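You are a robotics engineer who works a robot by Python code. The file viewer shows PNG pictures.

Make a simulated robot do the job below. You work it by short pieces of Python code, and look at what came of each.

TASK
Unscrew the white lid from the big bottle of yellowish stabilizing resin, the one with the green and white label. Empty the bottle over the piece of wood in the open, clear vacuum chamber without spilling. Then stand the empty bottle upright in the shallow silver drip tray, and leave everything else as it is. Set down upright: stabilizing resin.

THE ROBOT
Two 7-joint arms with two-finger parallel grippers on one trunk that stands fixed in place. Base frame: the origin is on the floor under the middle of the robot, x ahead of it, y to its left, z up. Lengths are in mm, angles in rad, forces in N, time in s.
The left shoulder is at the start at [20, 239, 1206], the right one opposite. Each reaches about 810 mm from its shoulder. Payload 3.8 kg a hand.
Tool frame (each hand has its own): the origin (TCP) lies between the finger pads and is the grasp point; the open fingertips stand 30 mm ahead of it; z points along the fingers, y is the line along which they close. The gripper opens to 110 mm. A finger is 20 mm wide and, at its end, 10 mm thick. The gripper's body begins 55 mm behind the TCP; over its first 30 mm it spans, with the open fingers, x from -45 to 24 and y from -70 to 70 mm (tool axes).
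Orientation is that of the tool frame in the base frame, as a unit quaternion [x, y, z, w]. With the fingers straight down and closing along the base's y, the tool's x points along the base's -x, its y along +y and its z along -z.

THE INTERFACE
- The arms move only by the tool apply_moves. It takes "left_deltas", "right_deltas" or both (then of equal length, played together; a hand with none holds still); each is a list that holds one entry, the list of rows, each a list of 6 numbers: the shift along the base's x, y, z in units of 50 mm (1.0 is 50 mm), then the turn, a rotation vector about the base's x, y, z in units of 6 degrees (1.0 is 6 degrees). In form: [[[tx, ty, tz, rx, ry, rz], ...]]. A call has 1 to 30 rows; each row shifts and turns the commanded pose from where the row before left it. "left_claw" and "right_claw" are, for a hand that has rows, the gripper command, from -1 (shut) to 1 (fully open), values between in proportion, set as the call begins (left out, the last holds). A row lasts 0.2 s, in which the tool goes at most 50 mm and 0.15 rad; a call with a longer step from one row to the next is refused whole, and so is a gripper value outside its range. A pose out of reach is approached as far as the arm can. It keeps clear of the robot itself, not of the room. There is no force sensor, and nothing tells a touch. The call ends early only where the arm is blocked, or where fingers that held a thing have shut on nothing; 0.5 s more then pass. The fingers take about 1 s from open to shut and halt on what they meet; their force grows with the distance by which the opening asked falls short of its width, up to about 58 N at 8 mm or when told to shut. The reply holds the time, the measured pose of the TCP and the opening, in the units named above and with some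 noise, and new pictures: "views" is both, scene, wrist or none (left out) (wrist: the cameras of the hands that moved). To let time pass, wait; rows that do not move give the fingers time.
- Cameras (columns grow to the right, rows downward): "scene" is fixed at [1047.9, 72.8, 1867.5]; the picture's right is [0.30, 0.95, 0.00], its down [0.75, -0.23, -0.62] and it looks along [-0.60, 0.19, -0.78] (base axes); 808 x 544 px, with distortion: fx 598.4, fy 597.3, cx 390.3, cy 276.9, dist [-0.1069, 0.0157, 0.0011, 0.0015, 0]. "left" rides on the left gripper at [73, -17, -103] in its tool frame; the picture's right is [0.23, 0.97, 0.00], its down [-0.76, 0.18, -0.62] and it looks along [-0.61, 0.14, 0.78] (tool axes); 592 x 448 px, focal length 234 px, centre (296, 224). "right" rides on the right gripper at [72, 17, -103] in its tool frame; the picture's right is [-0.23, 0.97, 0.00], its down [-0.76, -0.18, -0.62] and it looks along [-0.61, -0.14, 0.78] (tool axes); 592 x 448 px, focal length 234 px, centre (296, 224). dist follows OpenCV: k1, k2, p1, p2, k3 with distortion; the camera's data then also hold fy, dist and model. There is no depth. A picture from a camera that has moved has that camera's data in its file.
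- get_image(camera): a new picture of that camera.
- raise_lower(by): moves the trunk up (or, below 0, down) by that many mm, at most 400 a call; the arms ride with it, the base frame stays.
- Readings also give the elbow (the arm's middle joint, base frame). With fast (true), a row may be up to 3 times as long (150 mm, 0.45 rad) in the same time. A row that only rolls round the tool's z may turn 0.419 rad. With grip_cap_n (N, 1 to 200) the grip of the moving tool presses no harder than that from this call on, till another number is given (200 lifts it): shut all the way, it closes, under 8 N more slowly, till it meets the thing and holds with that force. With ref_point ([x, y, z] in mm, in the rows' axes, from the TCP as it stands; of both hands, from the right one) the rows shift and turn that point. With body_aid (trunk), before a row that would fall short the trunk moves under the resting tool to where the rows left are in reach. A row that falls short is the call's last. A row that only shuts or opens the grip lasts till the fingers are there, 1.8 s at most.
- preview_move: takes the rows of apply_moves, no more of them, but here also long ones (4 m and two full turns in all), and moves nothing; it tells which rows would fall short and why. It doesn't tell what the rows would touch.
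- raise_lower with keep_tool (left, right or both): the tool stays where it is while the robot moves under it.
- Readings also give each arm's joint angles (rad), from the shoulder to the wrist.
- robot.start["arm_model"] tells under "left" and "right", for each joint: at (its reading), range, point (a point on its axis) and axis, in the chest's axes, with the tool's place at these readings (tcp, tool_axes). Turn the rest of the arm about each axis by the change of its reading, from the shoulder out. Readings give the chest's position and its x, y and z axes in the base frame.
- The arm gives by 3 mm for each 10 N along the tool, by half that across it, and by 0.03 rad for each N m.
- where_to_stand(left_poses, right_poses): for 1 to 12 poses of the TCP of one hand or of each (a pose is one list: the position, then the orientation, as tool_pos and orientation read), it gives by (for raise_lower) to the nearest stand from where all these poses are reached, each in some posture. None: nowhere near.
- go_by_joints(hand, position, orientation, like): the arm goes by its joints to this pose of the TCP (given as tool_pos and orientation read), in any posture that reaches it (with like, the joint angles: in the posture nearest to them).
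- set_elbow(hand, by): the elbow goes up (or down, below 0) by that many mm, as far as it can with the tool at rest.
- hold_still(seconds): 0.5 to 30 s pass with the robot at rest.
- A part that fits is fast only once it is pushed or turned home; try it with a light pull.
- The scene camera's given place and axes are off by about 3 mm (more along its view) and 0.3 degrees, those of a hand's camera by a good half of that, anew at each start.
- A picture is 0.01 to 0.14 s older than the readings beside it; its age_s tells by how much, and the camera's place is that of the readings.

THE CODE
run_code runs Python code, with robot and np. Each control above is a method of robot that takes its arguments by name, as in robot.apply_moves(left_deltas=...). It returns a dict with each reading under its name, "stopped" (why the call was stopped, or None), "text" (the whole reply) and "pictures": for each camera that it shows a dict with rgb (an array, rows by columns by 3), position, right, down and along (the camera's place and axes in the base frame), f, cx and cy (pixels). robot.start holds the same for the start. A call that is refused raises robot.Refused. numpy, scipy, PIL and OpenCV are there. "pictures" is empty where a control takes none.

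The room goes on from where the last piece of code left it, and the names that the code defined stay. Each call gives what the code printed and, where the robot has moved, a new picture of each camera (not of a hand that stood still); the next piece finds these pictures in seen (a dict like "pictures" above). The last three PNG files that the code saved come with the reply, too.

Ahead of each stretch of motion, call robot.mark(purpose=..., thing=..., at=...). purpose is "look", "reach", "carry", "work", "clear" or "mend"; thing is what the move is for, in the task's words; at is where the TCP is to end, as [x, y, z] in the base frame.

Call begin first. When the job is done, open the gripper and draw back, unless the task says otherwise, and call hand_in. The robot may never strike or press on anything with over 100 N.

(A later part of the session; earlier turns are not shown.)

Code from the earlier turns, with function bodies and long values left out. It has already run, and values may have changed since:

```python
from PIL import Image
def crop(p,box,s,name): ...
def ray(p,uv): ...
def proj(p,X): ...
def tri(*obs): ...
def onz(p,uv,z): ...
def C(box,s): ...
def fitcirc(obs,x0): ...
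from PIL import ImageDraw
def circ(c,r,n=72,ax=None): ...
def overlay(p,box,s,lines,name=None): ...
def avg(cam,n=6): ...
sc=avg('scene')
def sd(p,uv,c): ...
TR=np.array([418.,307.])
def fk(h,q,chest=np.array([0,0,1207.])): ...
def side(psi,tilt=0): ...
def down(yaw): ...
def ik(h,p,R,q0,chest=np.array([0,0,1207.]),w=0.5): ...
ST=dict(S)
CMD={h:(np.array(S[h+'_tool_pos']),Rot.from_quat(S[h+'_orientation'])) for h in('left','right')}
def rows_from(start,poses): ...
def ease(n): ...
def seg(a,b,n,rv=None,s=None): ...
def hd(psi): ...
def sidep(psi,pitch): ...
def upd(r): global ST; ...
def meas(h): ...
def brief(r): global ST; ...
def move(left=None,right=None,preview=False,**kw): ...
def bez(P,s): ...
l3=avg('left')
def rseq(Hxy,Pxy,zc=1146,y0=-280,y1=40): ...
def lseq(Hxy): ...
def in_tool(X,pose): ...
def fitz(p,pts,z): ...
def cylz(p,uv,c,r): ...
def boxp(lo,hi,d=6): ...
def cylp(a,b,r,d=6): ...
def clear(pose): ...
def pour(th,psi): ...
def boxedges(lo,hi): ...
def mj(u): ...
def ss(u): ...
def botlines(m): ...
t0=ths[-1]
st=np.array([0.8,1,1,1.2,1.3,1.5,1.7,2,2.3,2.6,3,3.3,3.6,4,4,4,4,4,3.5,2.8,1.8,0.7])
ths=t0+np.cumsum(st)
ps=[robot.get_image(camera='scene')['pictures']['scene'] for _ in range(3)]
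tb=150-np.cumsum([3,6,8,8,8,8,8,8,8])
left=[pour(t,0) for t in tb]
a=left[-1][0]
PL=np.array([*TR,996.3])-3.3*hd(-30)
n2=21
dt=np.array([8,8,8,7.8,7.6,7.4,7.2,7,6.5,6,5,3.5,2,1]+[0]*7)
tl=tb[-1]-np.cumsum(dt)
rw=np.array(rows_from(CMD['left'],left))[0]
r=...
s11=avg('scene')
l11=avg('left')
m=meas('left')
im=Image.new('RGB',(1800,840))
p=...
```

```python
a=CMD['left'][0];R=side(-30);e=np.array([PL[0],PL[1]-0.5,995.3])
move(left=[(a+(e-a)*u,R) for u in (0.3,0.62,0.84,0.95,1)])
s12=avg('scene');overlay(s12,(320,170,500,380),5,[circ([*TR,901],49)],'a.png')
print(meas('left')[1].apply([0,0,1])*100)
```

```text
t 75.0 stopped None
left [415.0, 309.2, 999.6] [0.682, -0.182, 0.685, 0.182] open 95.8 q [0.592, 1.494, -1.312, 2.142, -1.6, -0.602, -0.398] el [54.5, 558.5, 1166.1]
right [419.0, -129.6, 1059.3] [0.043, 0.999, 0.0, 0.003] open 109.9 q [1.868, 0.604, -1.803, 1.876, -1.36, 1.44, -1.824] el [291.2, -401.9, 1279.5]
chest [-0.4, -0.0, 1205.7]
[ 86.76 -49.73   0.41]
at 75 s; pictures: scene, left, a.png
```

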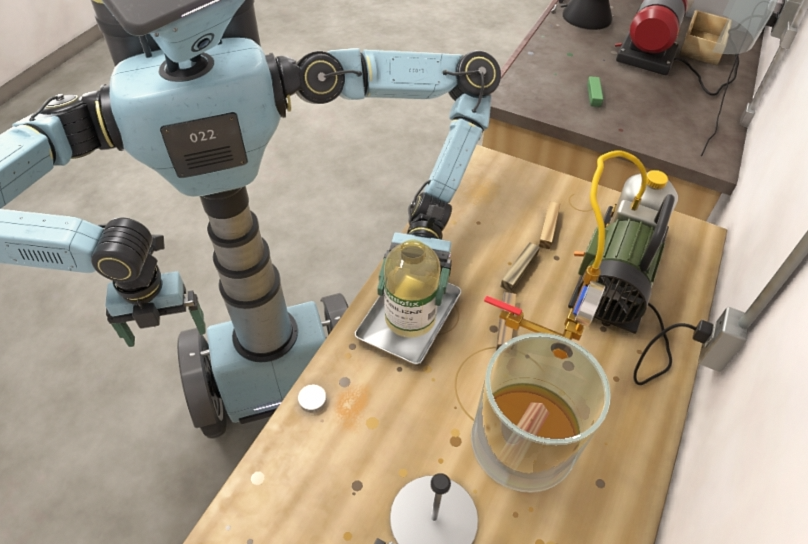

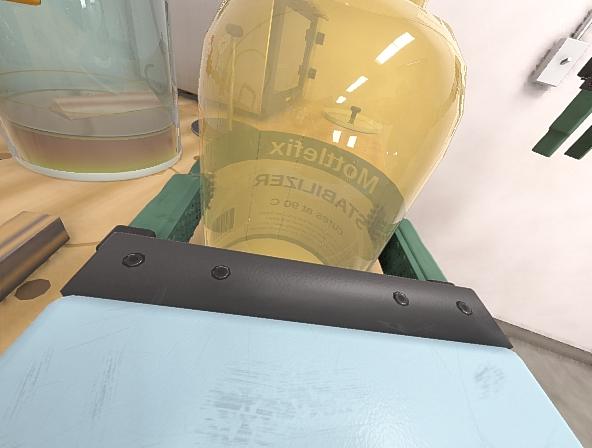

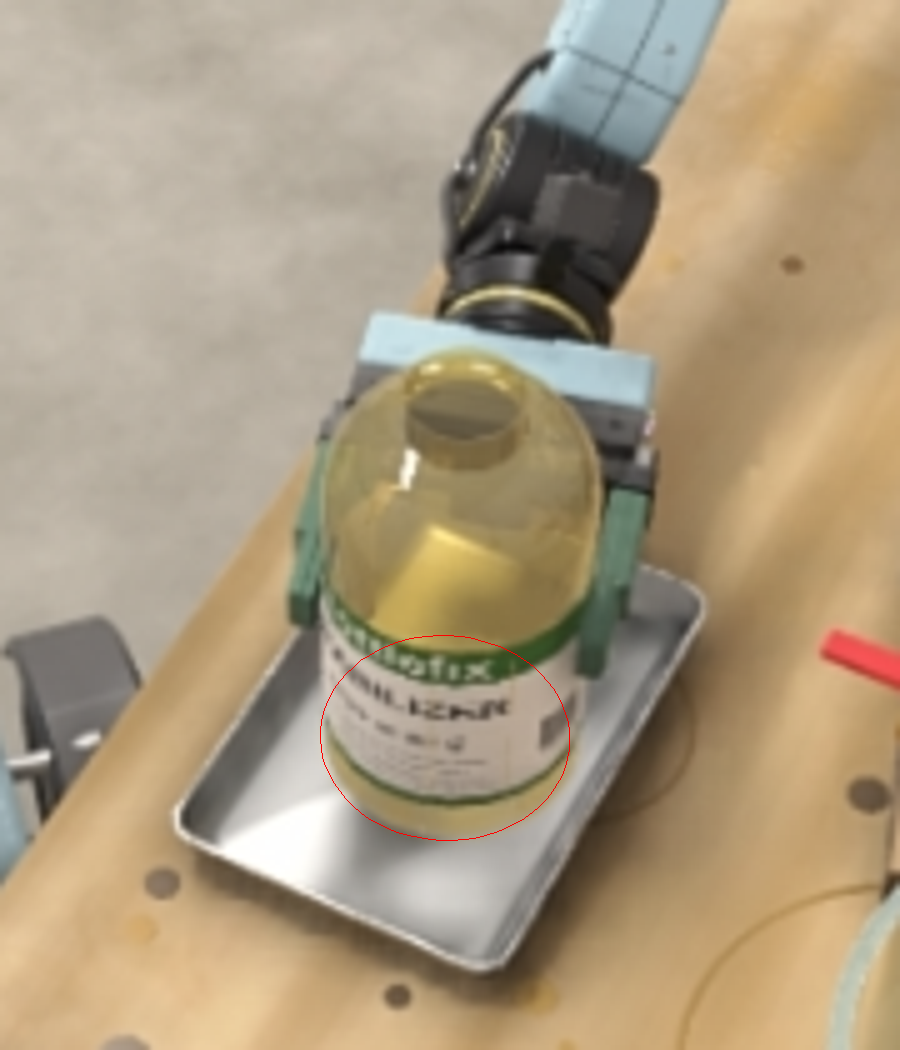

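```python
e=CMD['left'][0];end=e-135*hd(-30)+[0,0,35]
path=[(p,R) for p in bez([e,e-55*hd(-30)+[0,0,3],e-110*hd(-30)+[0,0,5],end],ease(9))]
r=move(left=path,preview=True)
if 'would fall short' not in r['text']:
    robot.mark(purpose='clear',thing='empty bottle',at=end.tolist())
    move(left=[CMD['left']],left_claw=1)
    if ST['left_opening']>108: move(left=path)
    s13=avg('scene');l13=avg('left')
    im=Image.new('RGB',(1560,1260));im.paste(overlay(sc,(270,124,660,544),2,[]),(0,0));im.paste(overlay(s13,(270,124,660,544),2,[]),(780,0));im.crop((0,0,1560,840)).save('a.png')
    overlay(l13,(0,0,500,290),3,[],'b.png')
```

```text
every row is in reach
t 75.9 stopped None
left [413.7, 308.7, 995.0] [0.683, -0.183, 0.683, 0.181] open 109.9 q [0.586, 1.487, -1.318, 2.133, -1.611, -0.606, -0.393] el [56.8, 560.1, 1164.9]
right [419.2, -129.4, 1059.3] [0.043, 0.999, 0.0, 0.002] open 109.9 q [1.868, 0.604, -1.803, 1.876, -1.36, 1.442, -1.824] el [291.2, -401.9, 1279.5]
chest [-0.1, 0.3, 1205.5]
t 78.6 stopped None
left [297.9, 376.6, 1029.7] [0.682, -0.183, 0.684, 0.182] open 109.9 q [0.515, 1.908, -1.525, 2.286, -1.936, -0.92, -0.099] el [-17.2, 550.3, 1272.0]
right [419.3, -129.2, 1059.3] [0.043, 0.999, 0.0, 0.002] open 109.9 q [1.868, 0.604, -1.803, 1.876, -1.36, 1.442, -1.824] el [291.2, -401.9, 1279.5]
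chest [0.0, 0.4, 1205.5]
at 79 s; pictures: scene, left, a.png, b.png
```

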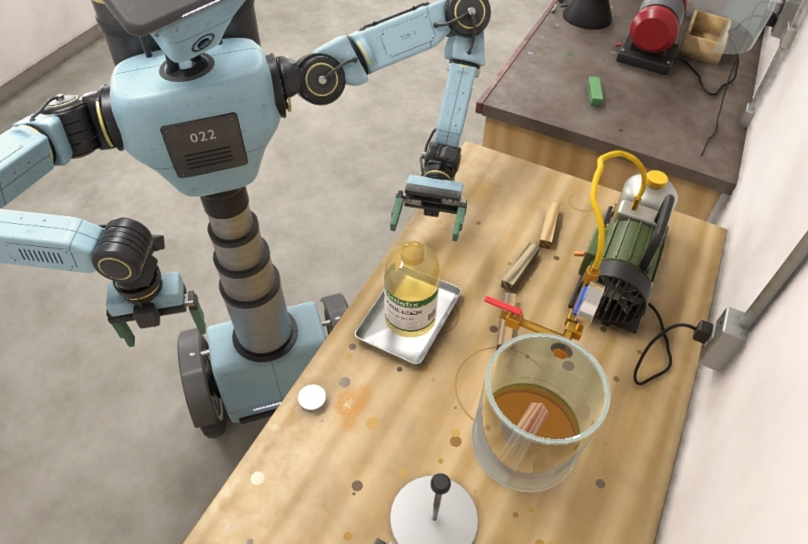

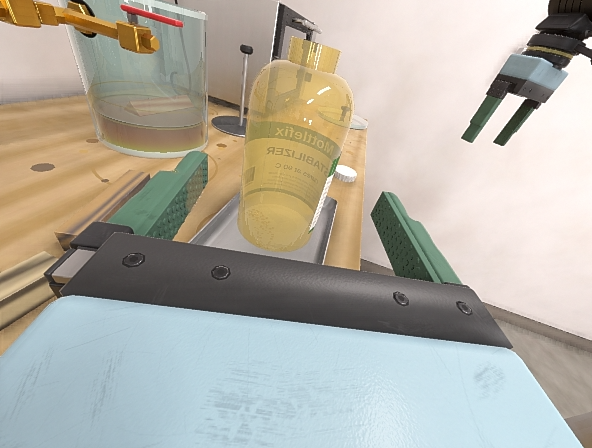

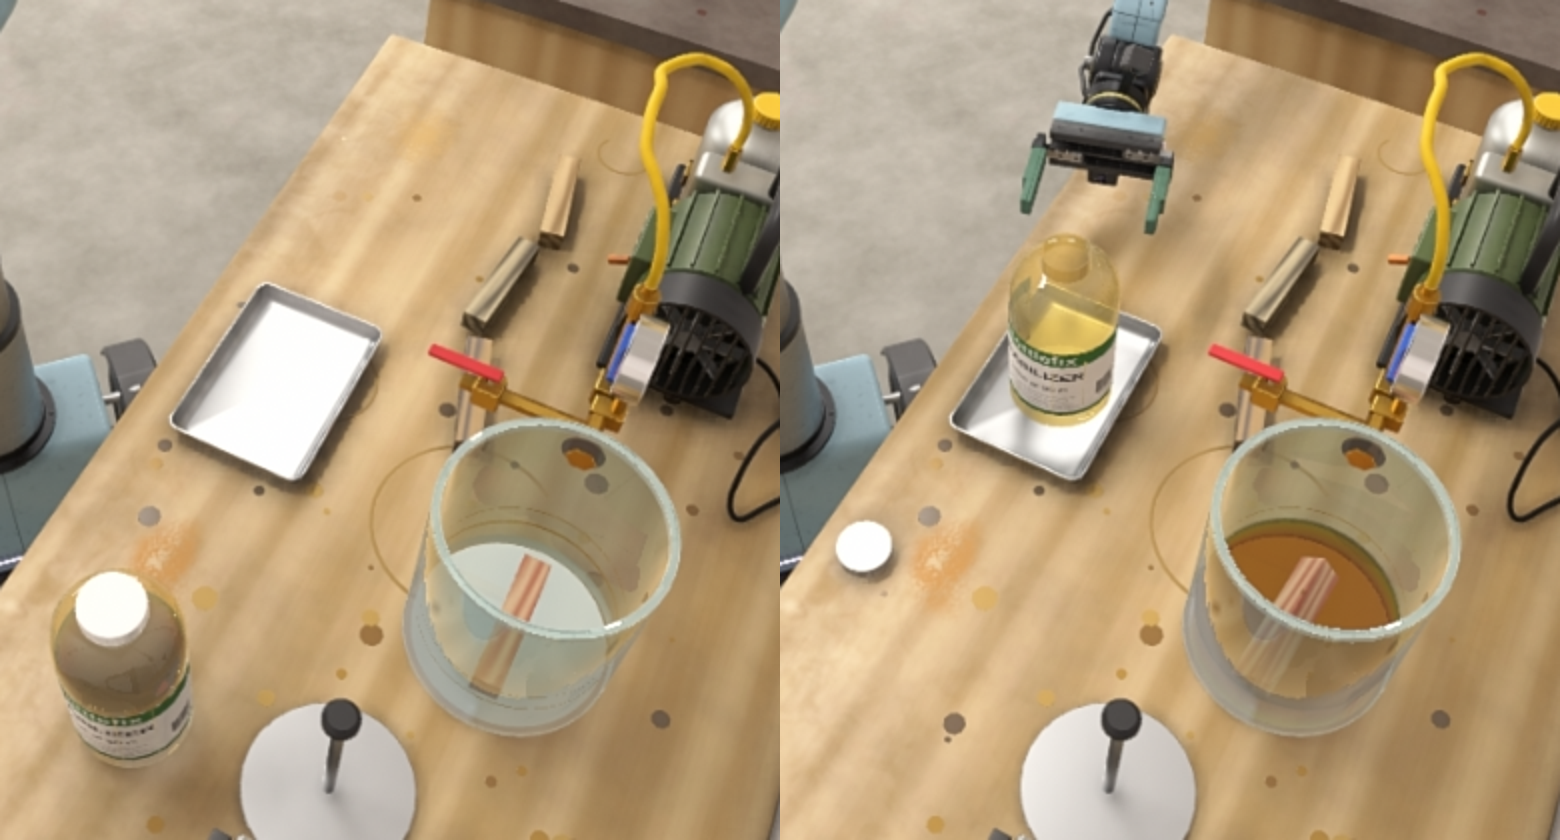

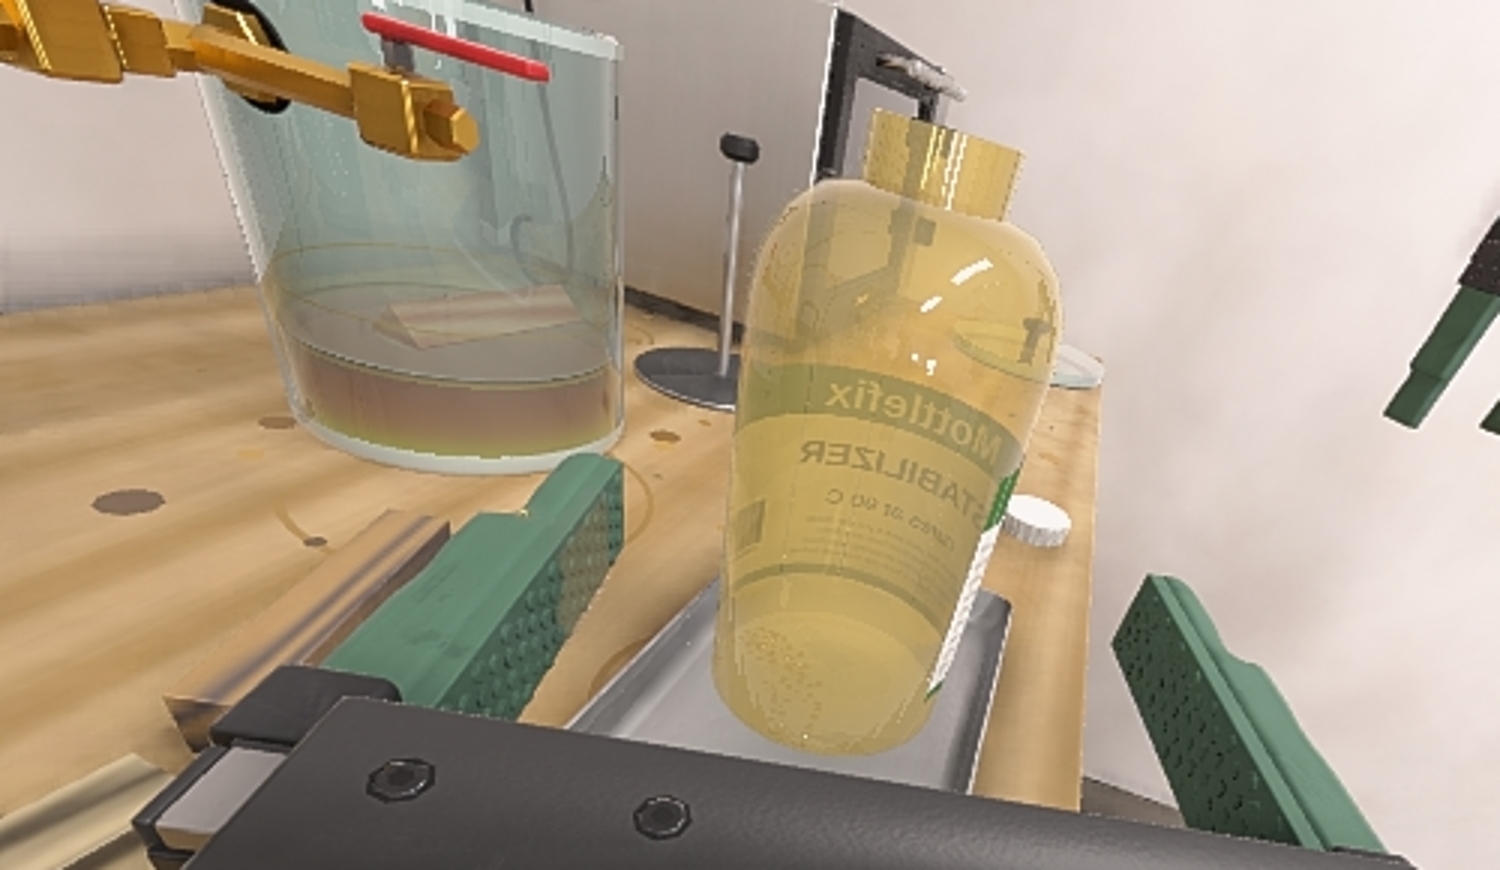

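Request:
hand_in()

```text
Handed in.
```

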